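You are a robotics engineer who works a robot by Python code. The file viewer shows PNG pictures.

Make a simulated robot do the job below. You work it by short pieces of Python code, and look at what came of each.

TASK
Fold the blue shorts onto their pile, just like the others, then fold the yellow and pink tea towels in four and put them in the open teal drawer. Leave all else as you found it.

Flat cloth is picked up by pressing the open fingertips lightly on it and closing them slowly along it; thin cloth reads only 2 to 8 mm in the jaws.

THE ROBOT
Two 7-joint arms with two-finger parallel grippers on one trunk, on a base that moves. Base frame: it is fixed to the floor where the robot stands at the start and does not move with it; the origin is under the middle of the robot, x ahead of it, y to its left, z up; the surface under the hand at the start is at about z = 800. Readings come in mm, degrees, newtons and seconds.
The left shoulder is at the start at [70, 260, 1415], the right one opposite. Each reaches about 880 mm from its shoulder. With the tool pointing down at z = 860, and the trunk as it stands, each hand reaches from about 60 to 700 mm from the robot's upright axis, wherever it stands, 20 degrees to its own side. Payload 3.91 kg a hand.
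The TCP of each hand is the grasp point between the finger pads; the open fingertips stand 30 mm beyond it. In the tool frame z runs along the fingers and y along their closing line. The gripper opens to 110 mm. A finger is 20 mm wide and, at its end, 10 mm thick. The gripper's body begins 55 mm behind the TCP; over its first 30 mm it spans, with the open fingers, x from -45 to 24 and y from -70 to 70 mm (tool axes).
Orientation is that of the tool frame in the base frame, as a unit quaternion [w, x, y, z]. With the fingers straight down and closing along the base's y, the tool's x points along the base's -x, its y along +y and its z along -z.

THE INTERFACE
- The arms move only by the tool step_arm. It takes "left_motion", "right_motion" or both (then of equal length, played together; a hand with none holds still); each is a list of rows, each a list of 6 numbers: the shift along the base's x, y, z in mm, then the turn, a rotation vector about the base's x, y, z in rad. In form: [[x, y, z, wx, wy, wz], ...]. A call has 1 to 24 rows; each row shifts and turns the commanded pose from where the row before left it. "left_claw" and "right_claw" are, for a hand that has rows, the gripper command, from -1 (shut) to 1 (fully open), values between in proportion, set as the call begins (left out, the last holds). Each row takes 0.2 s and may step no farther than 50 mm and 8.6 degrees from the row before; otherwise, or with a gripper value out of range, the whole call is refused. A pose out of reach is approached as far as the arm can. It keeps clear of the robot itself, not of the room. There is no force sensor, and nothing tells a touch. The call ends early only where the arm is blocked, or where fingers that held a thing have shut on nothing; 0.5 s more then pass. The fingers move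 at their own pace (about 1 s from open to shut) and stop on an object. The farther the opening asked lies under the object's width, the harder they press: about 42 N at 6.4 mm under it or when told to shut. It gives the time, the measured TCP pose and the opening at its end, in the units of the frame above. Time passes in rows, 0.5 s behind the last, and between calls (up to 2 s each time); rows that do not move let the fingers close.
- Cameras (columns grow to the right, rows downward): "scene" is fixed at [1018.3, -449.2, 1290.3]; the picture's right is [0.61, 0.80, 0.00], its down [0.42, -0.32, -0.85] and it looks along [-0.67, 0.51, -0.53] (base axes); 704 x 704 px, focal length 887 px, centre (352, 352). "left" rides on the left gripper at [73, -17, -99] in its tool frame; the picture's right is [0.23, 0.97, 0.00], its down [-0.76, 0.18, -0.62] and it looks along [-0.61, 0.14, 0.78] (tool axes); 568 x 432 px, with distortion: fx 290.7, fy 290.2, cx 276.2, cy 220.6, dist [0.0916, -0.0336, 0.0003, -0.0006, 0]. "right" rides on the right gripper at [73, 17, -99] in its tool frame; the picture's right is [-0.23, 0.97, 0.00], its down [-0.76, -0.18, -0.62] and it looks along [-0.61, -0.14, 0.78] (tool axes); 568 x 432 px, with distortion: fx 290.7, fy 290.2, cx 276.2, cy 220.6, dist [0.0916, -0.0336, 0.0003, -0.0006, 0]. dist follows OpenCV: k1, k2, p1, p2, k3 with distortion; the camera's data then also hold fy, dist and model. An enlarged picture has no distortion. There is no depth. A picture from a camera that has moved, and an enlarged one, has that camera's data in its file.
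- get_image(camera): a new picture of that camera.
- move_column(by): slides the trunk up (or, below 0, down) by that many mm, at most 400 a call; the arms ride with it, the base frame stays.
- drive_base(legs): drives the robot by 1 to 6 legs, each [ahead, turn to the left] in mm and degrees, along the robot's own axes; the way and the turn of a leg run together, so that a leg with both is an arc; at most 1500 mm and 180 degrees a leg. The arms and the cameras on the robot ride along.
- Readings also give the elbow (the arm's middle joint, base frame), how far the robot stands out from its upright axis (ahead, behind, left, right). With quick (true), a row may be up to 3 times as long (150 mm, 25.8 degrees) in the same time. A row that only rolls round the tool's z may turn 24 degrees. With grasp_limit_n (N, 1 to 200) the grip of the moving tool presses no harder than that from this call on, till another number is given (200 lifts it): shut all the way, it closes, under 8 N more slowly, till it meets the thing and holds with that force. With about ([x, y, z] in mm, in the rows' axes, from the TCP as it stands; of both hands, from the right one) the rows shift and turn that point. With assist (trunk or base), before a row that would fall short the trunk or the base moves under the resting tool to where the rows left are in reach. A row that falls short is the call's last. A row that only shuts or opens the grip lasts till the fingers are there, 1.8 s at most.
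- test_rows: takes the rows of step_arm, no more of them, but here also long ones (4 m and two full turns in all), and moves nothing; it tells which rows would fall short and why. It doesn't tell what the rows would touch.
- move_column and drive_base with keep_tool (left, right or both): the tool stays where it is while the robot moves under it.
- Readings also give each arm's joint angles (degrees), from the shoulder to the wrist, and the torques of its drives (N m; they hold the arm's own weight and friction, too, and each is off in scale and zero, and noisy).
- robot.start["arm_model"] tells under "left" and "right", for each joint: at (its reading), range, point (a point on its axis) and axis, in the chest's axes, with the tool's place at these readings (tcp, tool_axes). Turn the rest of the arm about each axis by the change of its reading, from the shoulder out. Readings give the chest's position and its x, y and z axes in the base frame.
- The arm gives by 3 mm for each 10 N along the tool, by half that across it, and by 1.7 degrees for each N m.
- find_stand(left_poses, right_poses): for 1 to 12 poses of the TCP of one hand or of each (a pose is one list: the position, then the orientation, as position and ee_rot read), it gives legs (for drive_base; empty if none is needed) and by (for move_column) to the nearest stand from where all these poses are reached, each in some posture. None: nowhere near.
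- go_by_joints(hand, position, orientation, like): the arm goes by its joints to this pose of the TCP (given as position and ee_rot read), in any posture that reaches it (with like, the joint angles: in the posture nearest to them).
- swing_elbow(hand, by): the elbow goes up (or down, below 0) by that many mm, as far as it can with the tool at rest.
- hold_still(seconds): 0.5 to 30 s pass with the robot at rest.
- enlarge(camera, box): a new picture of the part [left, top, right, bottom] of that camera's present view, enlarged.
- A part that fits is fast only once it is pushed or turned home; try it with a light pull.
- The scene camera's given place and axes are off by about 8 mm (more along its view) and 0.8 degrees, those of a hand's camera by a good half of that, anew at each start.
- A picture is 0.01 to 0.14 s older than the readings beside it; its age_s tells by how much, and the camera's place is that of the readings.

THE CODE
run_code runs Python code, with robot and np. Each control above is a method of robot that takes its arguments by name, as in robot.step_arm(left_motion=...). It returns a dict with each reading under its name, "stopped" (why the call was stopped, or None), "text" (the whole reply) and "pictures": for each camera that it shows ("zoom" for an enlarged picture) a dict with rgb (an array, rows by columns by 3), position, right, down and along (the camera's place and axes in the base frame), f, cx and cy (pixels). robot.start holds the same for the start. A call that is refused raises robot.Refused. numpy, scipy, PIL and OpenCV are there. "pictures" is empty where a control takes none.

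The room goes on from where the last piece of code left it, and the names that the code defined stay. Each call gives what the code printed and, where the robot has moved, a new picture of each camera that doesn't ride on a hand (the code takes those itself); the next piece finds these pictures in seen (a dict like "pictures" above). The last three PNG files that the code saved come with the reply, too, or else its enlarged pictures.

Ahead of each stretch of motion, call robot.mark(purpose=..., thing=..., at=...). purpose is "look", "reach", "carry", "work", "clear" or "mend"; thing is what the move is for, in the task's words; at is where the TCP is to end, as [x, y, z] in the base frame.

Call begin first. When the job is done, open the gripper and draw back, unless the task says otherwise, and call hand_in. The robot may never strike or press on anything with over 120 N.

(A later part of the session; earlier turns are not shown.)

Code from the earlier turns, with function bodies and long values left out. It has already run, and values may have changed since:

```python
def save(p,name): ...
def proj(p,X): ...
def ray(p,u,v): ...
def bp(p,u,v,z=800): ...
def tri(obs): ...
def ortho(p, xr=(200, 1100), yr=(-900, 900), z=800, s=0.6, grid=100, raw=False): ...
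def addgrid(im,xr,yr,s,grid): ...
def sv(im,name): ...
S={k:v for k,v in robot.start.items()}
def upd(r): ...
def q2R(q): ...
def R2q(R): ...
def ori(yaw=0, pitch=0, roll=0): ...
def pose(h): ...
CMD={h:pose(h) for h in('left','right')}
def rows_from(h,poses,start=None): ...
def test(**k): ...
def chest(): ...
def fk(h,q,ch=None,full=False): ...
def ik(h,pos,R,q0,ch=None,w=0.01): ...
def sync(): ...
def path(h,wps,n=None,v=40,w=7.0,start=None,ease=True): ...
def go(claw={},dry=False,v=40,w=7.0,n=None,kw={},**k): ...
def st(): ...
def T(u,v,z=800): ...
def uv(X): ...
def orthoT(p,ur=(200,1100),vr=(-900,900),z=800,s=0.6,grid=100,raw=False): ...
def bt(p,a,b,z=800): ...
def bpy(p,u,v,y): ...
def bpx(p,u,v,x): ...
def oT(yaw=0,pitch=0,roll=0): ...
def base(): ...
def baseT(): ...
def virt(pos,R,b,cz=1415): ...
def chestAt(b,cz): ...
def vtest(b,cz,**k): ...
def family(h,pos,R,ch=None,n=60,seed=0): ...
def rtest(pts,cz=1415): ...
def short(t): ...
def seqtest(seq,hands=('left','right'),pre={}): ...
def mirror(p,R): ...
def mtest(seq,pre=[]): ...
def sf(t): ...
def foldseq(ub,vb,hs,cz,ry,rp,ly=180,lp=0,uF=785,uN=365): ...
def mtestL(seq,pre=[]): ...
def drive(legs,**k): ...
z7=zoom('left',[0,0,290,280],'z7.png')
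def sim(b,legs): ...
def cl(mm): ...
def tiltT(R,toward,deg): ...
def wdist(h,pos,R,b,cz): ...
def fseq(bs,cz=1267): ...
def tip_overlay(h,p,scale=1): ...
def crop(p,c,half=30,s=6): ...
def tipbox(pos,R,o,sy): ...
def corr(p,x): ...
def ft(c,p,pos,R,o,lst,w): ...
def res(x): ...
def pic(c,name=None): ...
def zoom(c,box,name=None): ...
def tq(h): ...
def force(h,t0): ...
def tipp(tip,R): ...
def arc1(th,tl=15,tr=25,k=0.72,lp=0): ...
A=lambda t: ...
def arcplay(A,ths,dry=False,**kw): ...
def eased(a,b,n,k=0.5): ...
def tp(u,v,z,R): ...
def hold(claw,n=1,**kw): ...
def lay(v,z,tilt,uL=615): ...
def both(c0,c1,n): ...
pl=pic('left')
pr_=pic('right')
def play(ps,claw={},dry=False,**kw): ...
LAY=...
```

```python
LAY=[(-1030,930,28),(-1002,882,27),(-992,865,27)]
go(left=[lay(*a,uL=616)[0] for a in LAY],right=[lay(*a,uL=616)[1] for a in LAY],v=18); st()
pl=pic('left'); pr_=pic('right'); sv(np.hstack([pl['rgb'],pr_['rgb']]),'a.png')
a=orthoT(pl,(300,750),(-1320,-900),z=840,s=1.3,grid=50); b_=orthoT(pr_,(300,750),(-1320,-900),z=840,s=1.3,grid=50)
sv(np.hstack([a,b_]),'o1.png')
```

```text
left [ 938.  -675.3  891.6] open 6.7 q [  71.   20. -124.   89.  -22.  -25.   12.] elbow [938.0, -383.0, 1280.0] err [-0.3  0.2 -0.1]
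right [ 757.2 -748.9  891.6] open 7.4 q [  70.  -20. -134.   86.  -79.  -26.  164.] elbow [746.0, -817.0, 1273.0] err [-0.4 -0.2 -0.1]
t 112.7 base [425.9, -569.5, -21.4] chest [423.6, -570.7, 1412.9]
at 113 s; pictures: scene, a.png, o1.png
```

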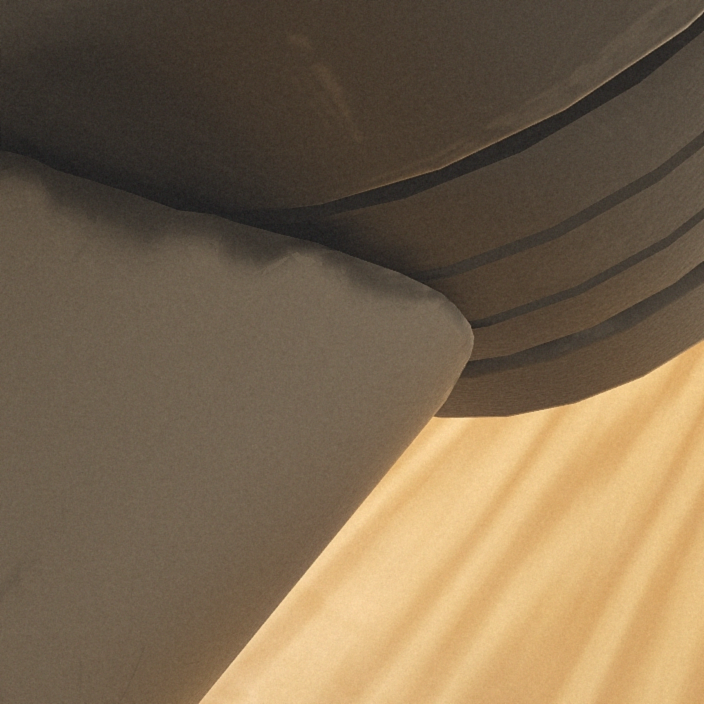

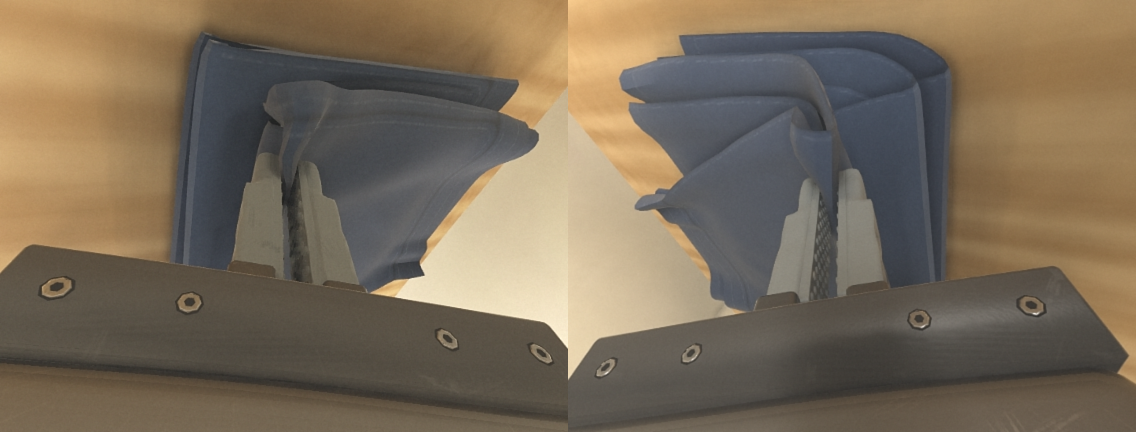

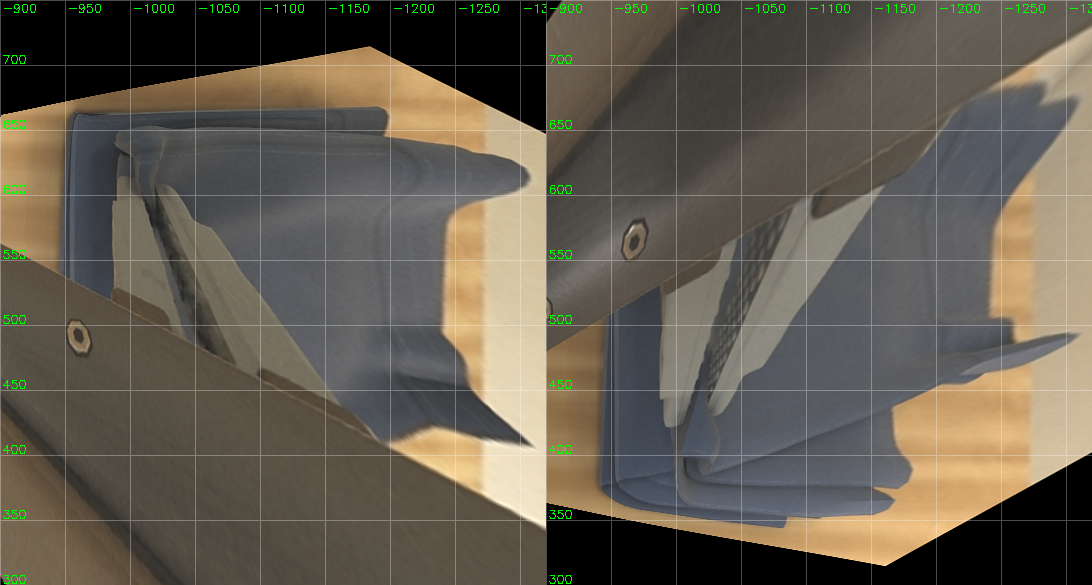

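```python
Lf,Rf=lay(-976,848,27,uL=619)
r=go(left=[Lf],right=[Rf],v=10,dry=True)
if 'short' in r['text']:
    Lf,Rf=lay(-976,848,21,uL=619); r=go(left=[Lf],right=[Rf],v=10,dry=True)
if 'short' not in r['text']:
    go(left=[Lf],right=[Rf],v=10); st()
    robot.mark(purpose='clear',thing='blue shorts',at=list(Lf[0]+T(0,0,110)))
    go(left=[(Lf[0]+T(0,0,8),Lf[1])],right=[(Rf[0]+T(0,0,8),Rf[1])],n=3,claw={'left':cl(45),'right':cl(45)})
    pl0=pic('left'); pr0=pic('right')
    wl=[(Lf[0]+T(0,5,55),Lf[1]),tp(640,-1010,990,tiltT(oT(-160),-90,15))]; wr=[(Rf[0]+T(0,0,55),Rf[1]),tp(400,-1080,990,tiltT(oT(10),-90,5))]
    r=go(left=wl,right=wr,v=30,dry=True)
    if 'short' not in r['text']:
        go(left=wl,right=wr,v=30); st()
    pl=pic('left'); pr_=pic('right')
    sv(np.vstack([np.hstack([pl0['rgb'],pr0['rgb']]),np.hstack([pl['rgb'],pr_['rgb']])]),'a.png')
    a=orthoT(pl,(300,750),(-1320,-900),z=845,s=1.3,grid=50); b_=orthoT(pr_,(300,750),(-1320,-900),z=845,s=1.3,grid=50)
    sv(np.hstack([a,b_]),'o1.png')
```

```text
TEST 3 every row is in reach
left [ 934.6 -660.1  875.6] open 6.7 q [  69.   21. -125.   88.  -19.  -25.    9.] elbow [934.0, -372.0, 1270.0] err [-0.5 -0.6  0.9]
right [ 754.  -733.   875.4] open 7.4 q [  65.  -20. -132.   80.  -81.  -29.  161.] elbow [734.0, -807.0, 1249.0] err [-0.3 -0.2  0.7]
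t 113.8 base [425.9, -569.5, -21.4] chest [423.3, -571.4, 1413.5]
TEST 7 every row is in reach
left [ 967.9 -689.9 1019.6] open 44.8 q [  87.   16. -114.   92.  -52.  -11.   47.] elbow [956.0, -415.0, 1378.0] err [-1.6 -1.3  0.6]
right [ 774.3 -848.7 1020.5] open 45.5 q [  91.   12. -121.  112.  -65.  -13.  134.] elbow [724.0, -1025.0, 1402.0] err [-1.  -0.3  0.6]
t 117.4 base [423.0, -570.9, -21.6] chest [423.3, -571.0, 1413.0]
at 117 s; pictures: scene, a.png, o1.png
```

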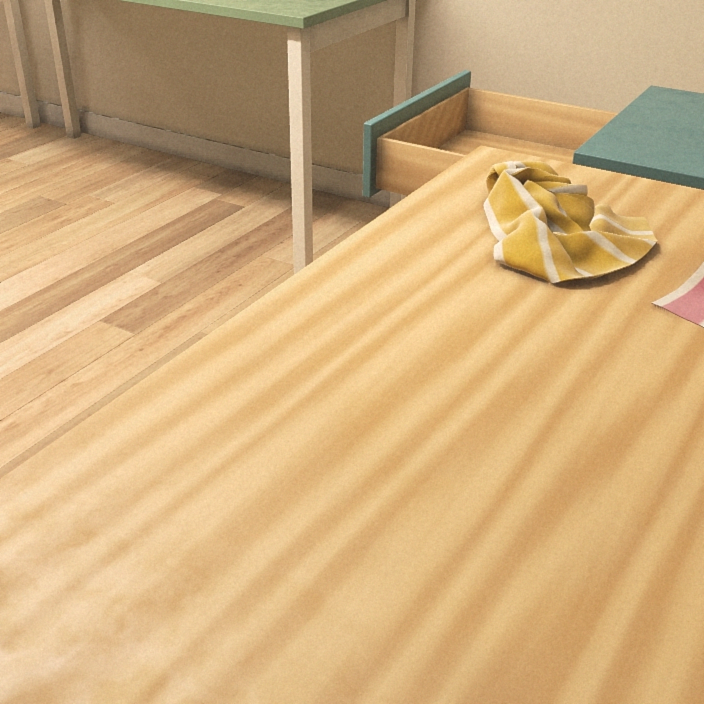

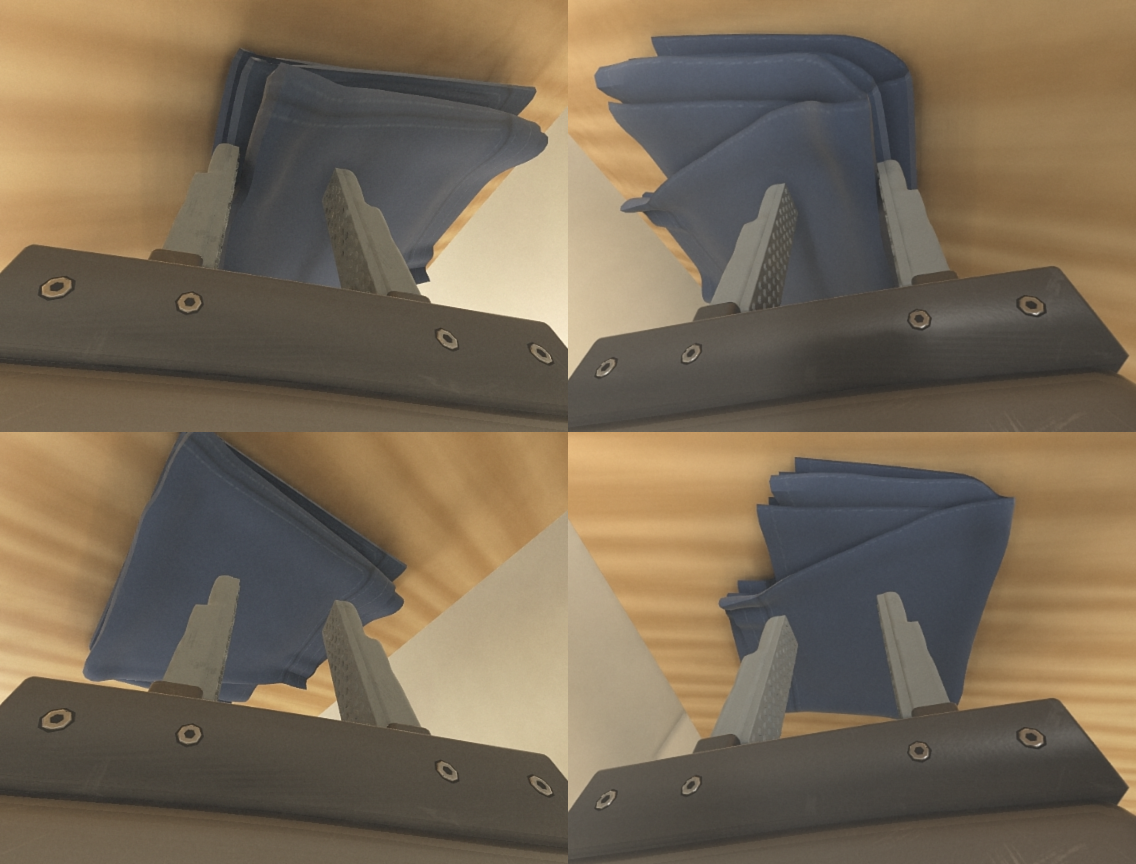

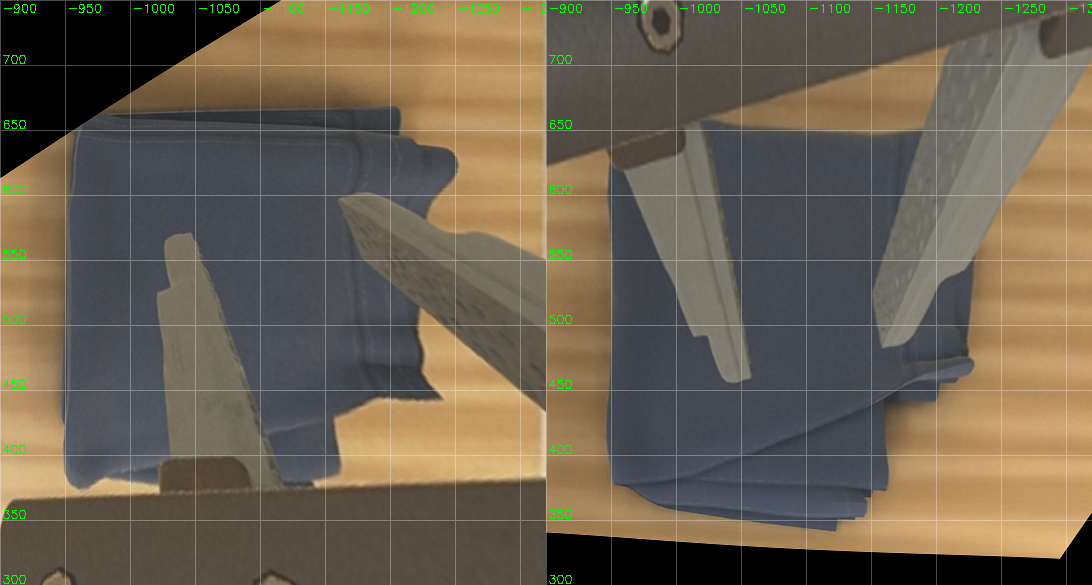

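```python
zl=zoom('left',[240,110,430,280],'a.png'); zr=zoom('right',[130,110,290,290],'b.png')
for n,o in dict(near=[(pl,307,688-432),(pr_,720-568,601-432),(pr0,622-568,208)],far=[(pl,403,605-432),(pl0,548,138)],nose=[(pl,86,672-432),(pr_,1013-568,498-432)]).items():
    X,e=tri(o); print(n,np.round(uv(X)),e)
```

```text
near [  461. -1220.   860.] [array([-1.3, -0. ]), array([-1.7,  2.8]), array([ 1. , -1.7])]
far [  633. -1243.   852.] [array([ 0.8, -0.8]), array([-1.1,  1.4])]
nose [ 380. -952.  840.] [array([-1.8,  0.3]), array([-2.4,  0.7])]
at 117 s; pictures: a.png, b.png
```

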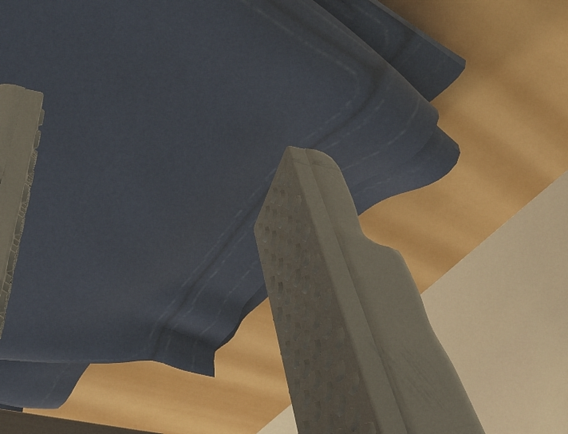

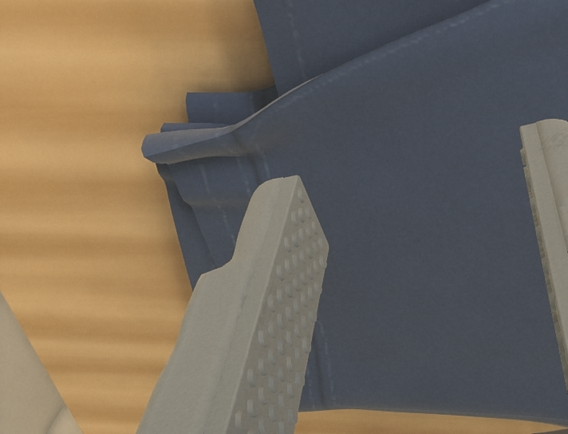

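```python
zy=zoom('scene',[470,140,680,310],'a.png'); zd=zoom('scene',[350,50,704,230],'b.png'); save(z7,'c.png')
```

```text
at 117 s; pictures: a.png, b.png, c.png
```

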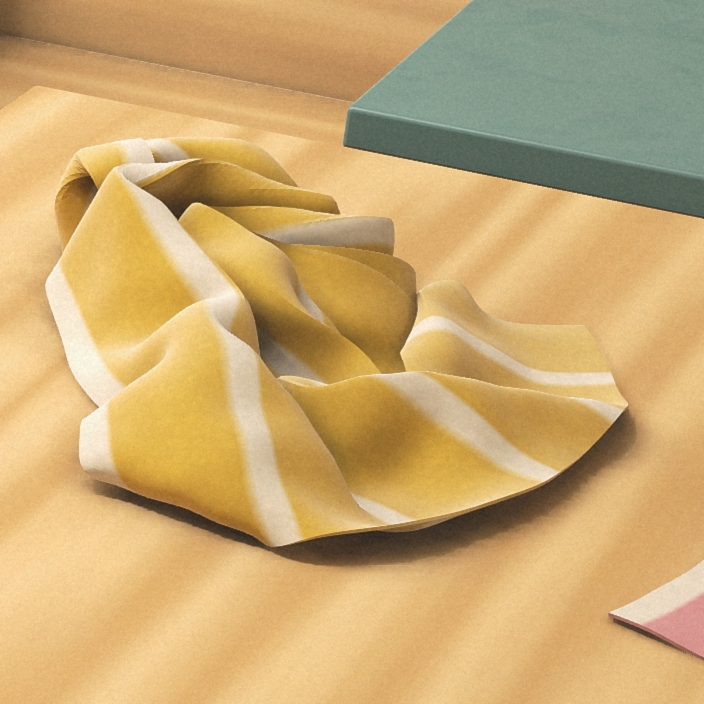

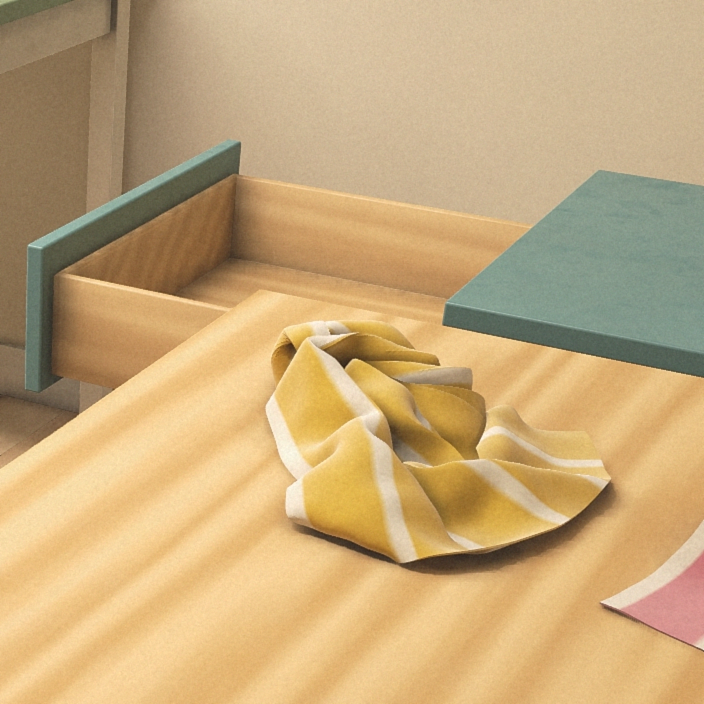

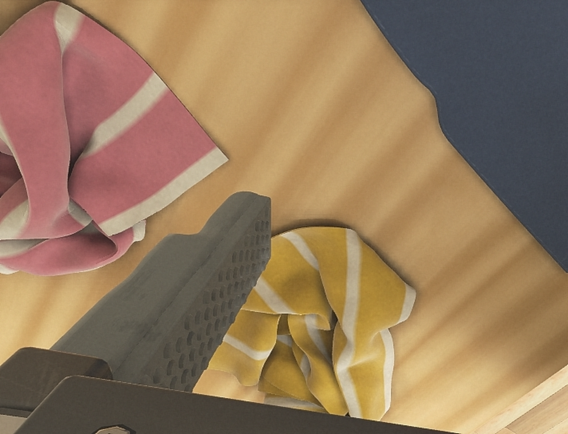

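```python
def colmax(b):
    h=np.radians(b[2]); return max(b[0]+x*np.cos(h)-y*np.sin(h) for x in(-60,-200) for y in(-105,105))
def pathcol(b,legs):
    m=0
    for a,t in legs:
        m=max(m,max(colmax(sim(b,[[a*f,t*f]])) for f in np.linspace(0,1,20))); b=sim(b,[[a,t]])
    return np.round(b,1),round(m)
def drive(legs,**k):
    r=upd(robot.drive_base(legs=[[float(a),float(b)] for a,b in legs],**k)); 
    if r['stopped']: print('STOPPED',r['stopped'])
    upd(robot.hold_still(seconds=0.5)); sync()
    print('base',baseT()); return r
b=baseT(); legs=[[-300,-89-b[2]],[-290,0],[60,89]]
print(b,pathcol(b,legs))
robot.mark(purpose='reach',thing='yellow tea towel',at=list(T(600,200,1080)))
drive(legs); st()
```

```text
[ 177.7 -688.   -43.7] (array([  94. , -168.3,    0. ]), 207)
base [  93.2 -171.9    0.4]
left [ 628.8  165.9 1018.8] open 44.8 q [  86.   16. -114.   92.  -52.  -11.   47.] elbow [432.0, 357.0, 1377.0] err [0. 0. 0.]
right [ 597.6  -82.3 1019.9] open 45.5 q [  91.   12. -121.  112.  -65.  -13.  134.] elbow [683.0, -245.0, 1401.0] err [0. 0. 0.]
t 125.9 base [150.9, -124.3, 22.5] chest [151.9, -122.9, 1413.0]
at 126 s; pictures: scene
```

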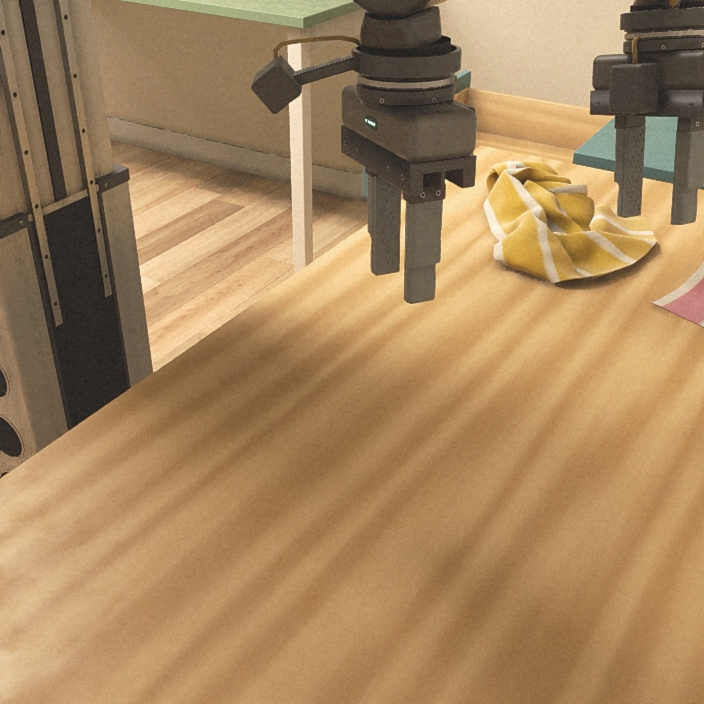

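```python
wl=[(T(570,270,1050),tiltT(oT(-190),180,0))]
r=go(left=wl,dry=True)
if 'short' not in r['text']:
    robot.mark(purpose='reach',thing='yellow tea towel',at=list(wl[0][0]))
    go(left=wl,claw={'left':1}); st()
    py1=pic('left','a.png'); zy1=zoom('left',[130,20,440,280],'b.png')
    sv(orthoT(py1,(230,700),(50,650),z=815,s=1.5,grid=50),'o1.png')
```

```text
TEST 11 every row is in reach
left [ 426.6  465.2 1050.4] open 109.9 q [  99.   55. -125.  100.  -62.    0.  -57.] elbow [225.0, 509.0, 1428.0] err [-0.3  0.9  0.4]
right [ 597.   -81.7 1020.2] open 45.5 q [  91.   12. -121.  112.  -65.  -13.  135.] elbow [683.0, -246.0, 1401.0] err [-0.6  0.6  0.3]
t 128.5 base [150.9, -124.3, 22.5] chest [151.1, -122.1, 1409.6]
at 129 s; pictures: scene, a.png, b.png, o1.png
```

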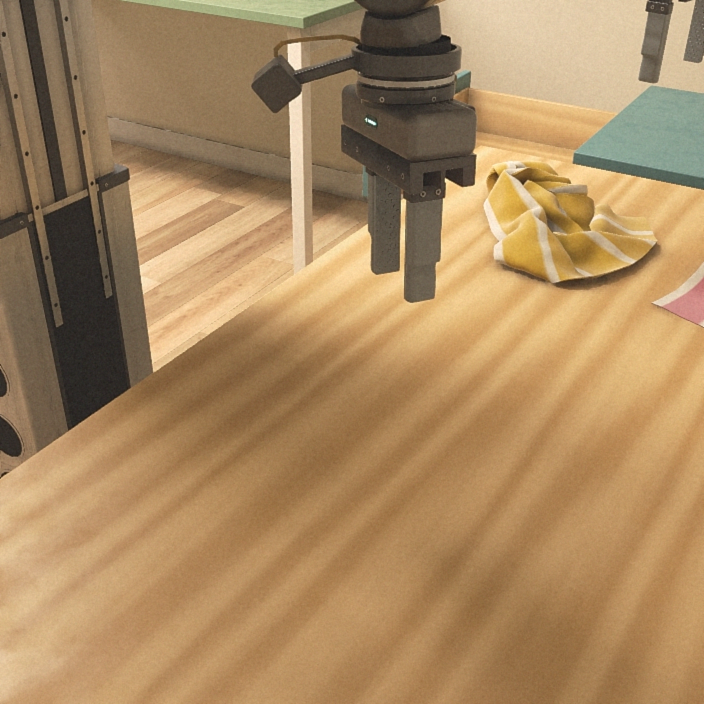

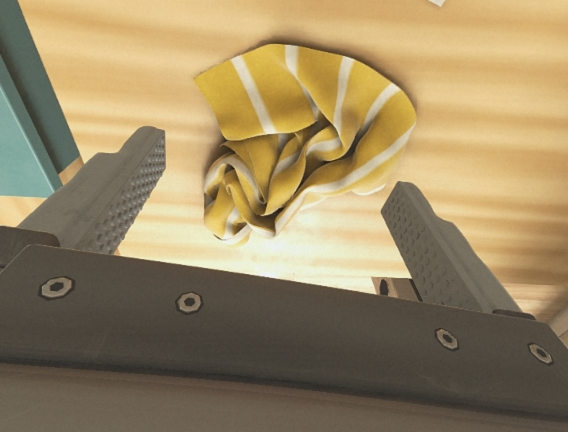

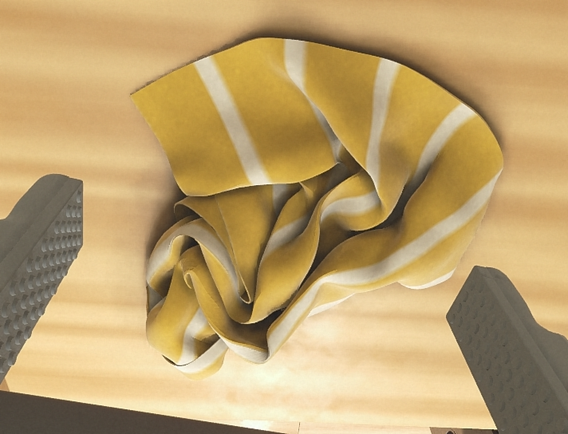

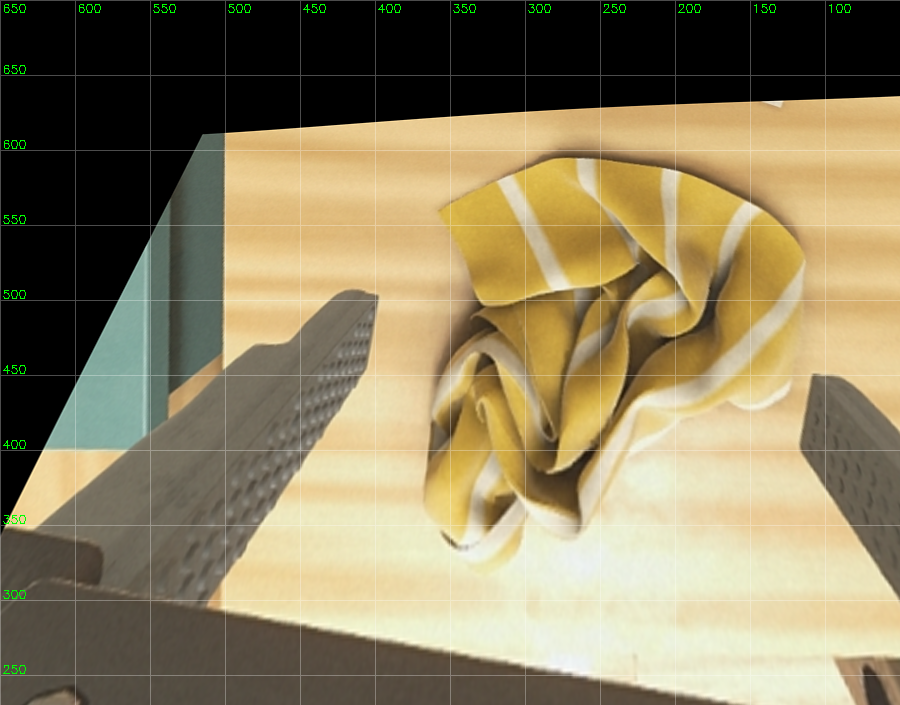

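```python
zB=zoom('left',[330,110,440,210],'a.png'); zBs=zoom('scene',[480,220,560,290],'b.png'); zA=zoom('left',[175,35,285,135],'c.png')
pts={}
for n,a,b in [('A',(585,325),(132,95)),('s1',(614,378),(205,57)),('s2',(622,411),(295,40)),('s3',(548,478),(389,60)),('s4',(395,524),(468,107)),('s5',(285,543),(502,172)),('B',(80,468),(455,268))]:
    X,e=tri([(zy,*a),(zy1,*b)]); pts[n]=X; print(n,np.round(uv(X)),e)
k=list(pts); print([round(np.linalg.norm(pts[k[i+1]]-pts[k[i]])) for i in range(6)])
```

```text
A [557. 360. 802.] [array([-1.3, -0.3]), array([-0. , -1.2])]
s1 [581. 313. 802.] [array([-0.7, -0. ]), array([ 0.1, -0.7])]
s2 [595. 259. 814.] [array([-2.1, -0.4]), array([ 0.1, -1.8])]
s3 [586. 201. 808.] [array([0.9, 0.6]), array([0.1, 0.4])]
s4 [554. 142. 803.] [array([17.3,  8.4]), array([-1. , 10.8])]
s5 [520. 107. 805.] [array([1.2, 0.9]), array([0. , 0.4])]
B [440. 118. 807.] [array([5.2, 4.6]), array([-0.1,  2.8])]
[53, 56, 59, 67, 49, 81]
at 129 s; pictures: a.png, b.png, c.png
```

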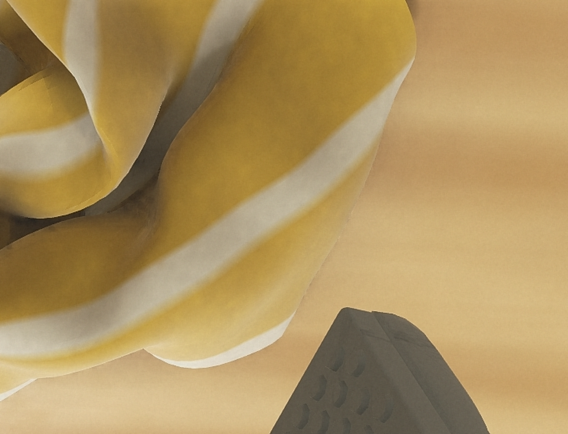

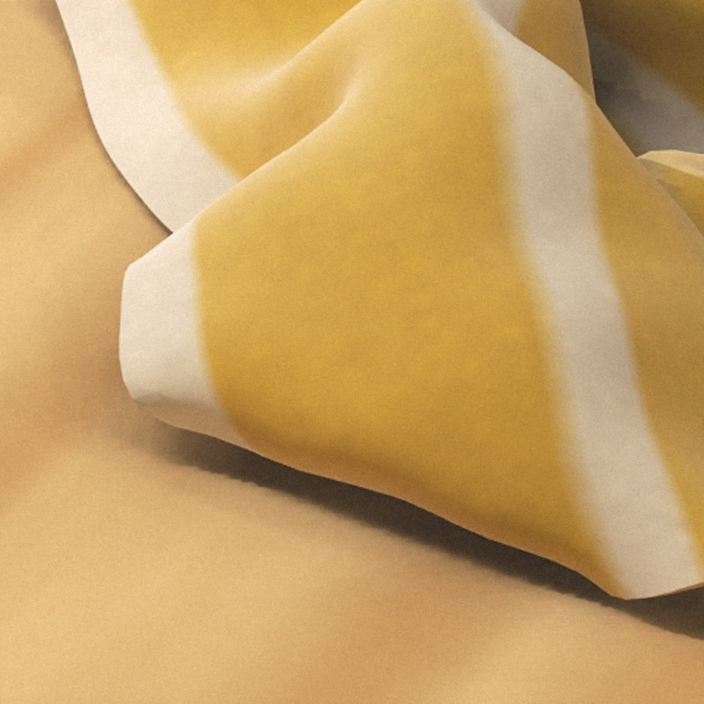

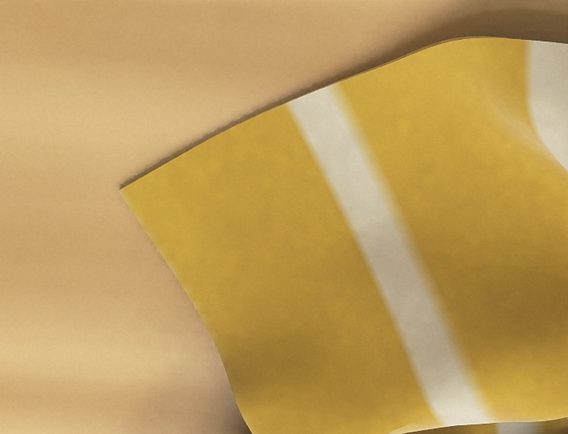

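```python
def dirT(a): return np.array([np.cos(np.radians(a)),np.sin(np.radians(a))])
A_=np.array([557,360.]); S5=np.array([520,107.])
# fingers: inner pad 30 mm in from the edge, outer pad 6 mm outside it
gA=A_+dirT(-63)*16-dirT(27)*12; oA=oT(-63)
gB=S5+dirT(46)*6-dirT(-44)*12; oB=oT(46)
print(gA,gB)
b=baseT()
for legs in ([[0,48],[120,-15]],[[105,35]],[[0,40],[115,-5]]):
    bb,cm=pathcol(b,legs)
    sq=[(bb,1412,(T(*gA,900),oA),(T(*gB,900),oB)),(bb,1412,(T(*gA,830),oA),(T(*gB,830),oB)),(bb,1412,(T(*gA,1000),oA),(T(*gB,1000),oB))]
    print(legs,bb,cm,seqtest(sq))
```

```text
[553.57176971 340.29600962] [515.53587262 119.65193925]
[[0, 48], [120, -15]] [183.6 -93.6  33.4] 191 right X: row 3 (row 3: joint 5, 7 at its end; short by 12.0 mm and 0.0 degrees; another posture of the arm reaches the last pose
[[105, 35]] [ 191.6 -140.1   35.4] 203 every row is in reach
[[0, 40], [115, -5]] [ 183.9 -101.3   35.4] 196 right X: row 3 (row 3: joint 5, 7 at its end; short by 22.0 mm and 0.0 degrees; another posture of the arm reaches the last pose
at 129 s; pictures: scene
```

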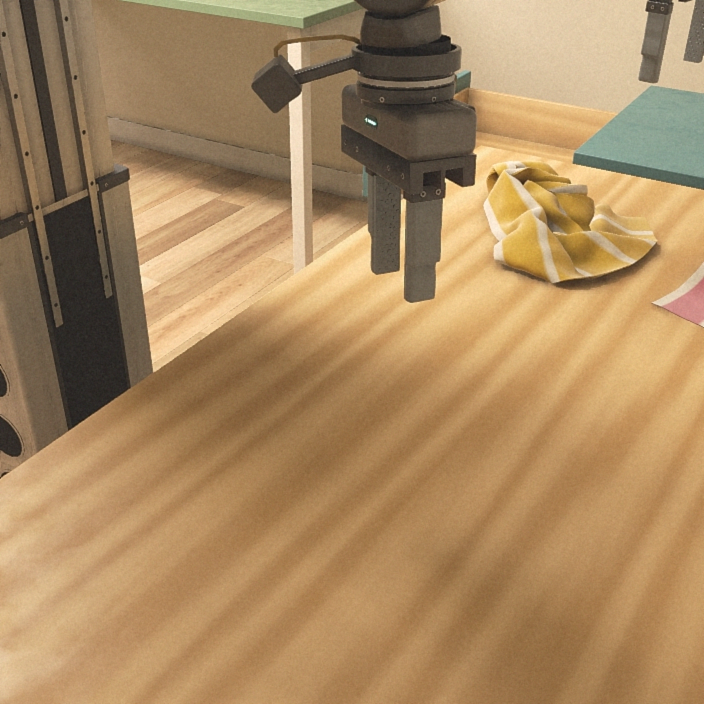

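```python
robot.mark(purpose='reach',thing='yellow tea towel',at=list(T(*gA,890)))
drive([[105,35]])
pd1=pic('left','c.png'); zd1=zoom('left',[0,0,200,200])
wl=[(T(*gA,890),oA)]; wr=[(T(*gB,895),oB)]
r=go(left=wl,right=wr,dry=True)
if 'short' not in r['text']:
    go(left=wl,right=wr,claw={'left':cl(36),'right':cl(36)}); st()
    pl=pic('left'); pr_=pic('right'); sv(np.hstack([pl['rgb'],pr_['rgb']]),'a.png')
    a=orthoT(pl,(460,660),(250,450),z=802,s=2.5,grid=20); b_=orthoT(pr_,(410,610),(30,230),z=805,s=2.5,grid=20)
    sv(np.hstack([a,b_]),'o1.png')
```

```text
base [ 194.9 -137.4   34.9]
TEST 14 every row is in reach
left [384.8 523.4 889.7] open 36.3 q [  70.   14. -107.   58.  -61.   -6.   37.] elbow [189.0, 470.0, 1271.0] err [-0.5  0.1 -0.3]
right [432.3 304.6 894.7] open 36.3 q [  68.   -7. -112.   76.  -66.  -17.  163.] elbow [609.0, 188.0, 1258.0] err [-0.6  0.1 -0.3]
t 134.7 base [232.2, -54.2, 57.0] chest [232.5, -56.0, 1409.2]
at 135 s; pictures: scene, c.png, a.png, o1.png
```

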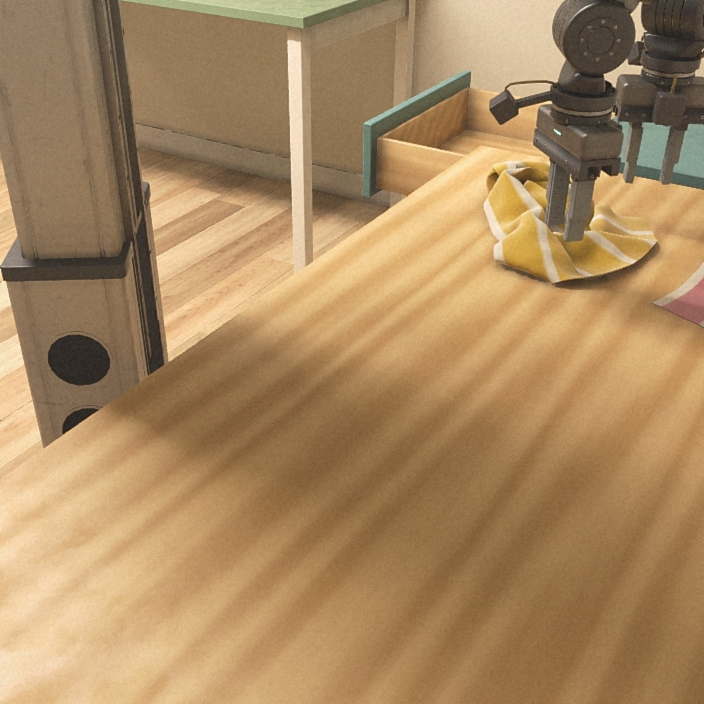

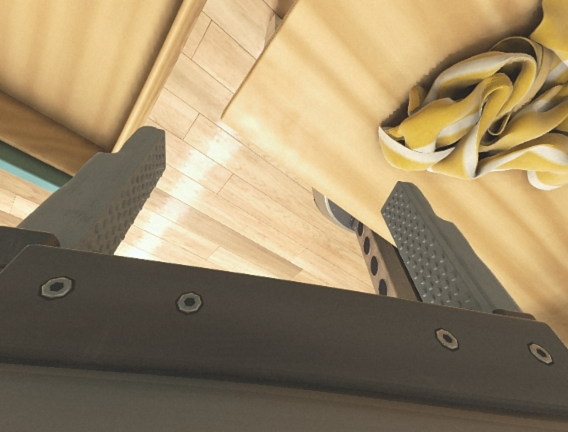

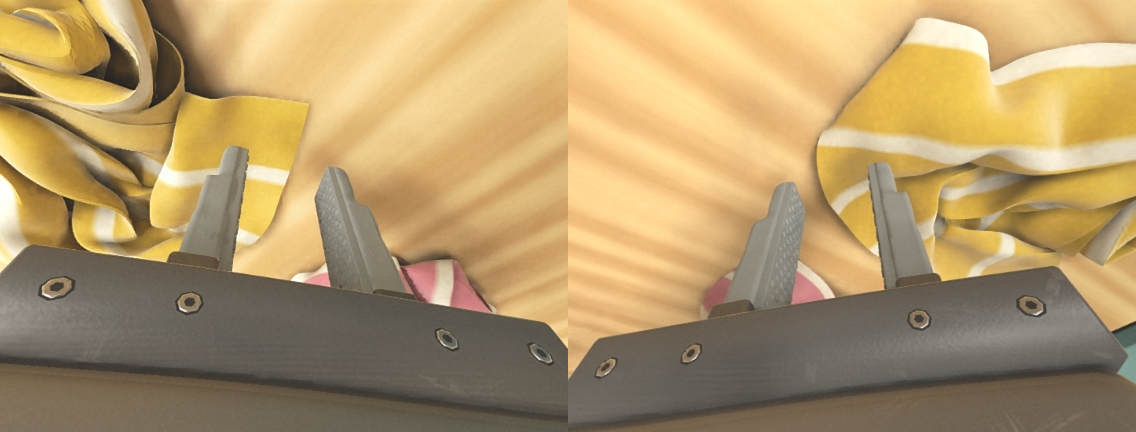

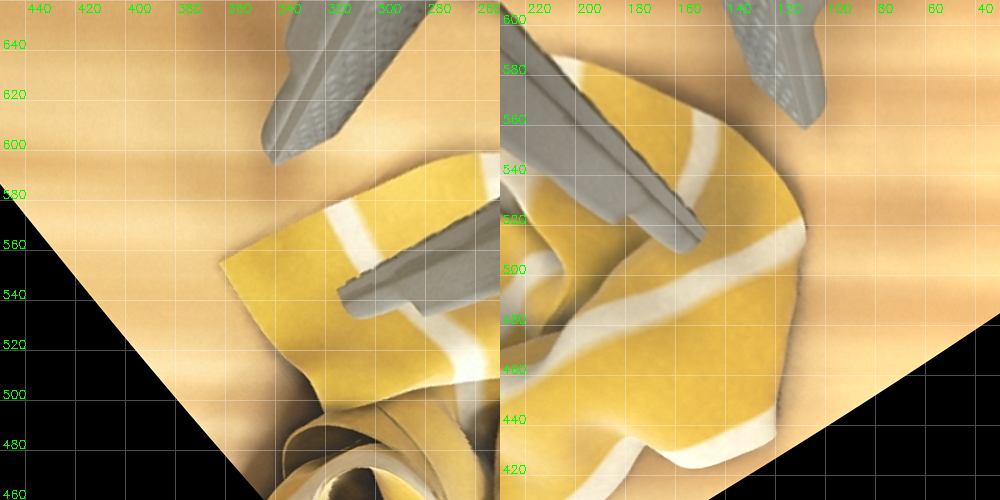

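```python
zr=zoom('right',[220,0,450,230],'a.png'); zs=zoom('scene',[520,240,640,300],'b.png')
```

```text
at 135 s; pictures: a.png, b.png
```

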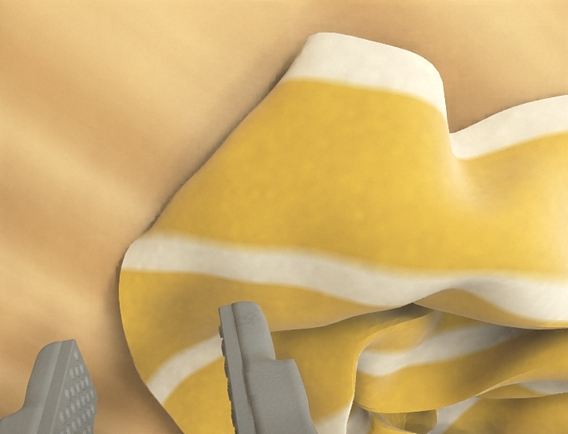

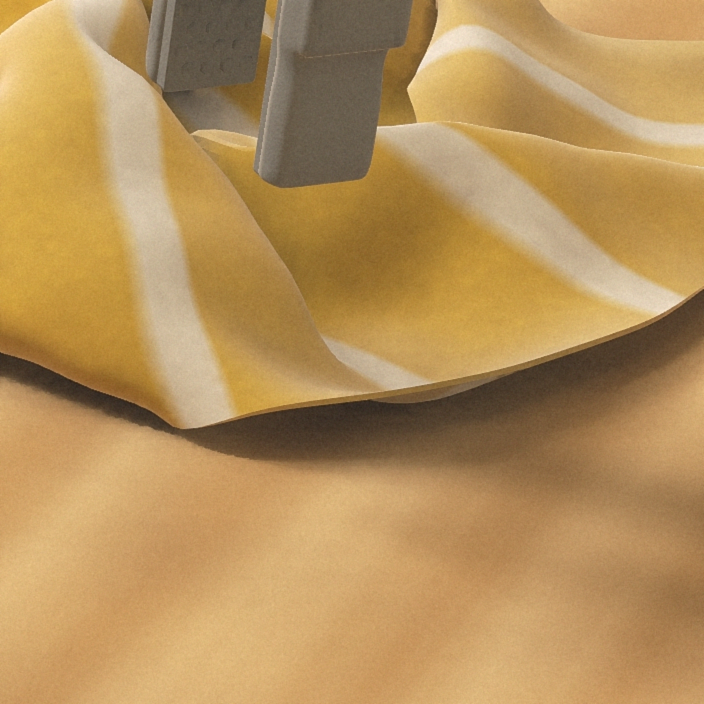

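```python
gA=np.array([554,362.])+dirT(-62)*16-dirT(28)*12; oA=oT(-62)
gB=np.array([537,122.])+dirT(130)*12; oB=oT(40)
def press(tg,zc=829.0,zs=842):
    """come down on the cloth and press lightly; tg: hand -> (tip uv, R)"""
    go(v=22,**{h:[tp(*g,zs-30+8,R),tp(*g,zs-30,R)] if pose(h)[0][2]>zs+25 else [tp(*g,zs-30,R)] for h,(g,R) in tg.items()})
    t0={h:tq(h) for h in tg}
    go(n=3,**{h:[tp(*g,zc-30,R)] for h,(g,R) in tg.items()})
    for h in tg: print(h,'err',np.round(uv(pose(h)[0]-CMD[h][0]),1),'F',force(h,t0[h]))
def pinch(hands,o0,shift={},step=12):
    """close slowly; shift: hand -> unit vector along which the TCP follows so that one finger stays put"""
    p0={h:CMD[h] for h in hands}
    os_=list(np.arange(o0-step,11,-step))+[0]
    for o in os_:
        d=(o0-max(o,3))/2*0.9
        play({h:[(p0[h][0]+shift.get(h,np.zeros(3))*d,p0[h][1])]*(1 if o else 2) for h in hands},{h:cl(o) for h in hands})
    print({h:S[h+'_opening'] for h in hands})
def d3(a): return T(*dirT(a),0)
r=go(left=[(T(*gA,829),oA)],right=[(T(*gB,829),oB)],dry=True)
if 'short' not in r['text']:
    robot.mark(purpose='reach',thing='yellow tea towel',at=list(T(*gA,829)))
    press({'left':(gA,oA),'right':(gB,oB)})
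    z1=zoom('left',[180,60,400,240]); z2=zoom('right',[160,70,380,250])
    robot.mark(purpose='work',thing='yellow tea towel',at=list(T(*gA,829)))
    pinch(['left','right'],36,{'left':d3(208),'right':d3(130)})
    z3=zoom('left',[180,60,400,240]); z4=zoom('right',[160,70,380,250])
    sv(np.vstack([np.hstack([z1['rgb'],z2['rgb']]),np.hstack([z3['rgb'],z4['rgb']])]),'a.png')
```

```text
TEST 2 every row is in reach
left err [0.3 0.5 3.4] F [-2.  -0.3  8.4]
right err [0.1 0.6 2.4] F [ 1.4 -0.3  6.4]
{'left': 1.1, 'right': 2.2}
at 140 s; pictures: scene, a.png
```

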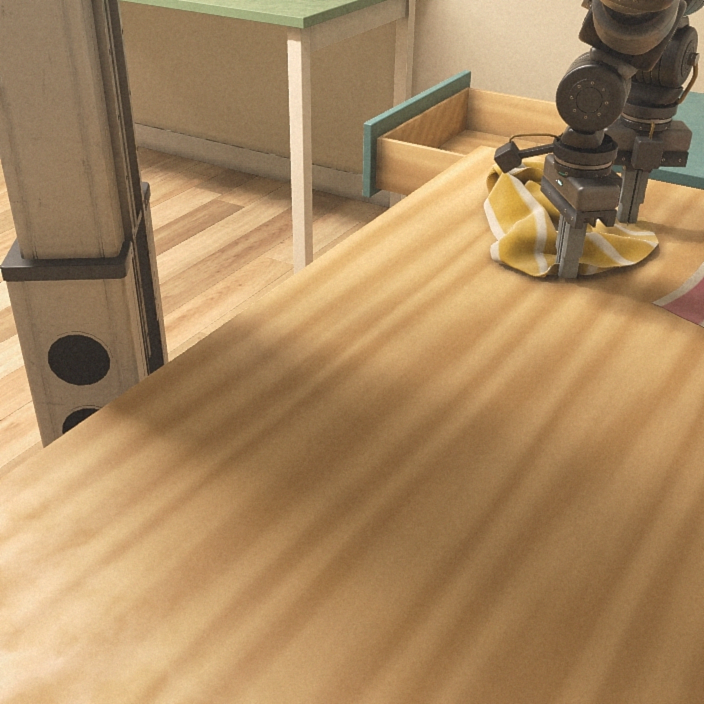

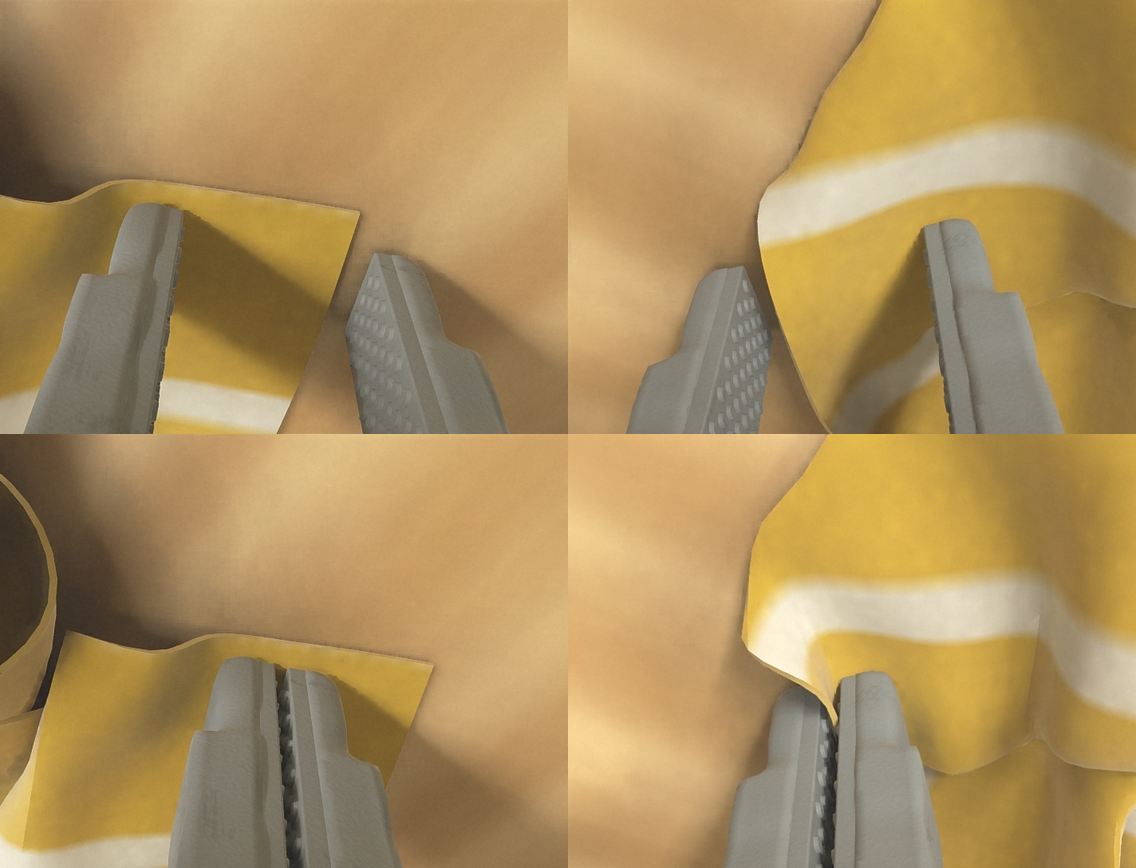

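```python
cA=bt(z3,432,228,802); print(cA)
gA=cA[:2]+dirT(-107)*33; oA=oT(-17)
robot.mark(purpose='mend',thing='yellow tea towel',at=list(T(*gA,829)))
wl=[(CMD['left'][0]+T(0,0,16),CMD['left'][1]),(T(*gA,850),oA)]
r=go(left=wl+[(T(*gA,829),oA)],dry=True)
if 'short' not in r['text']:
    go(left=wl[:1],v=15); go(left=wl[1:],claw={'left':cl(38)})
    press({'left':(gA,oA)},zc=829.5)
    z1=zoom('left',[180,60,400,240])
    pinch(['left'],38,step=9)
    z3=zoom('left',[180,60,400,240])
    sv(np.hstack([z1['rgb'],z3['rgb']]),'a.png')
```

```text
[554.9 362.4 802. ]
TEST 8 every row is in reach
left err [-0.3  0.5  3.5] F [-2.  -1.3 10.4]
{'left': 0.0}
at 151 s; pictures: scene, a.png
```

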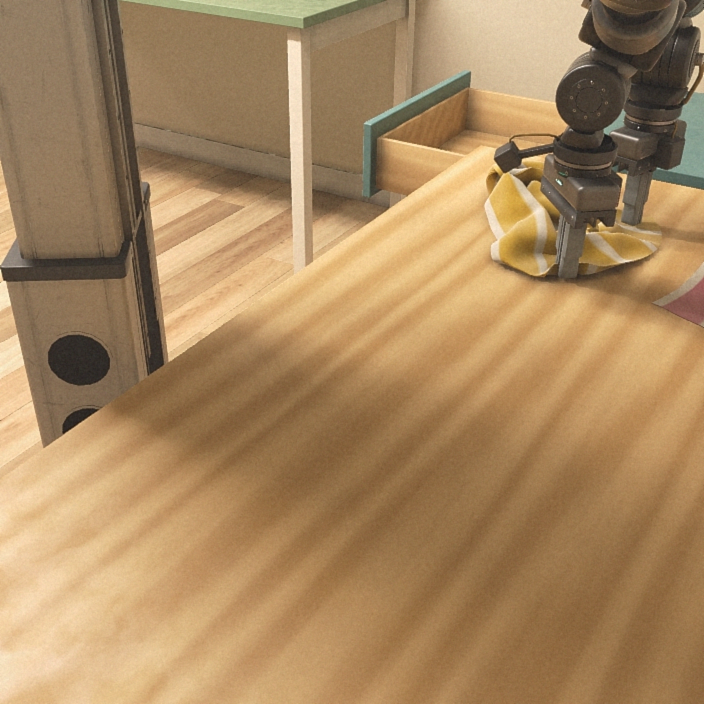

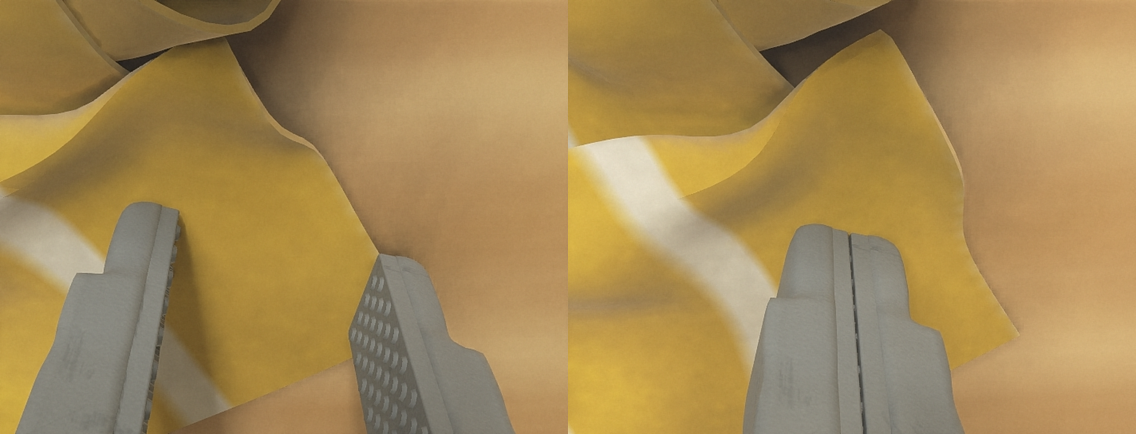

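```python
cA=bt(z3,451,335,802); print(cA)
gA=cA[:2]+dirT(-107)*30
go(left=[(CMD['left'][0]+T(0,0,14),CMD['left'][1])],v=15)
go(left=[(T(*gA,858),oA)],claw={'left':cl(38)},n=3)
z1=zoom('left',[140,20,400,240],'a.png'); zs=zoom('scene',[570,190,680,270],'b.png')
```

```text
[563.6 368.3 802. ]
at 154 s; pictures: scene, a.png, b.png
```

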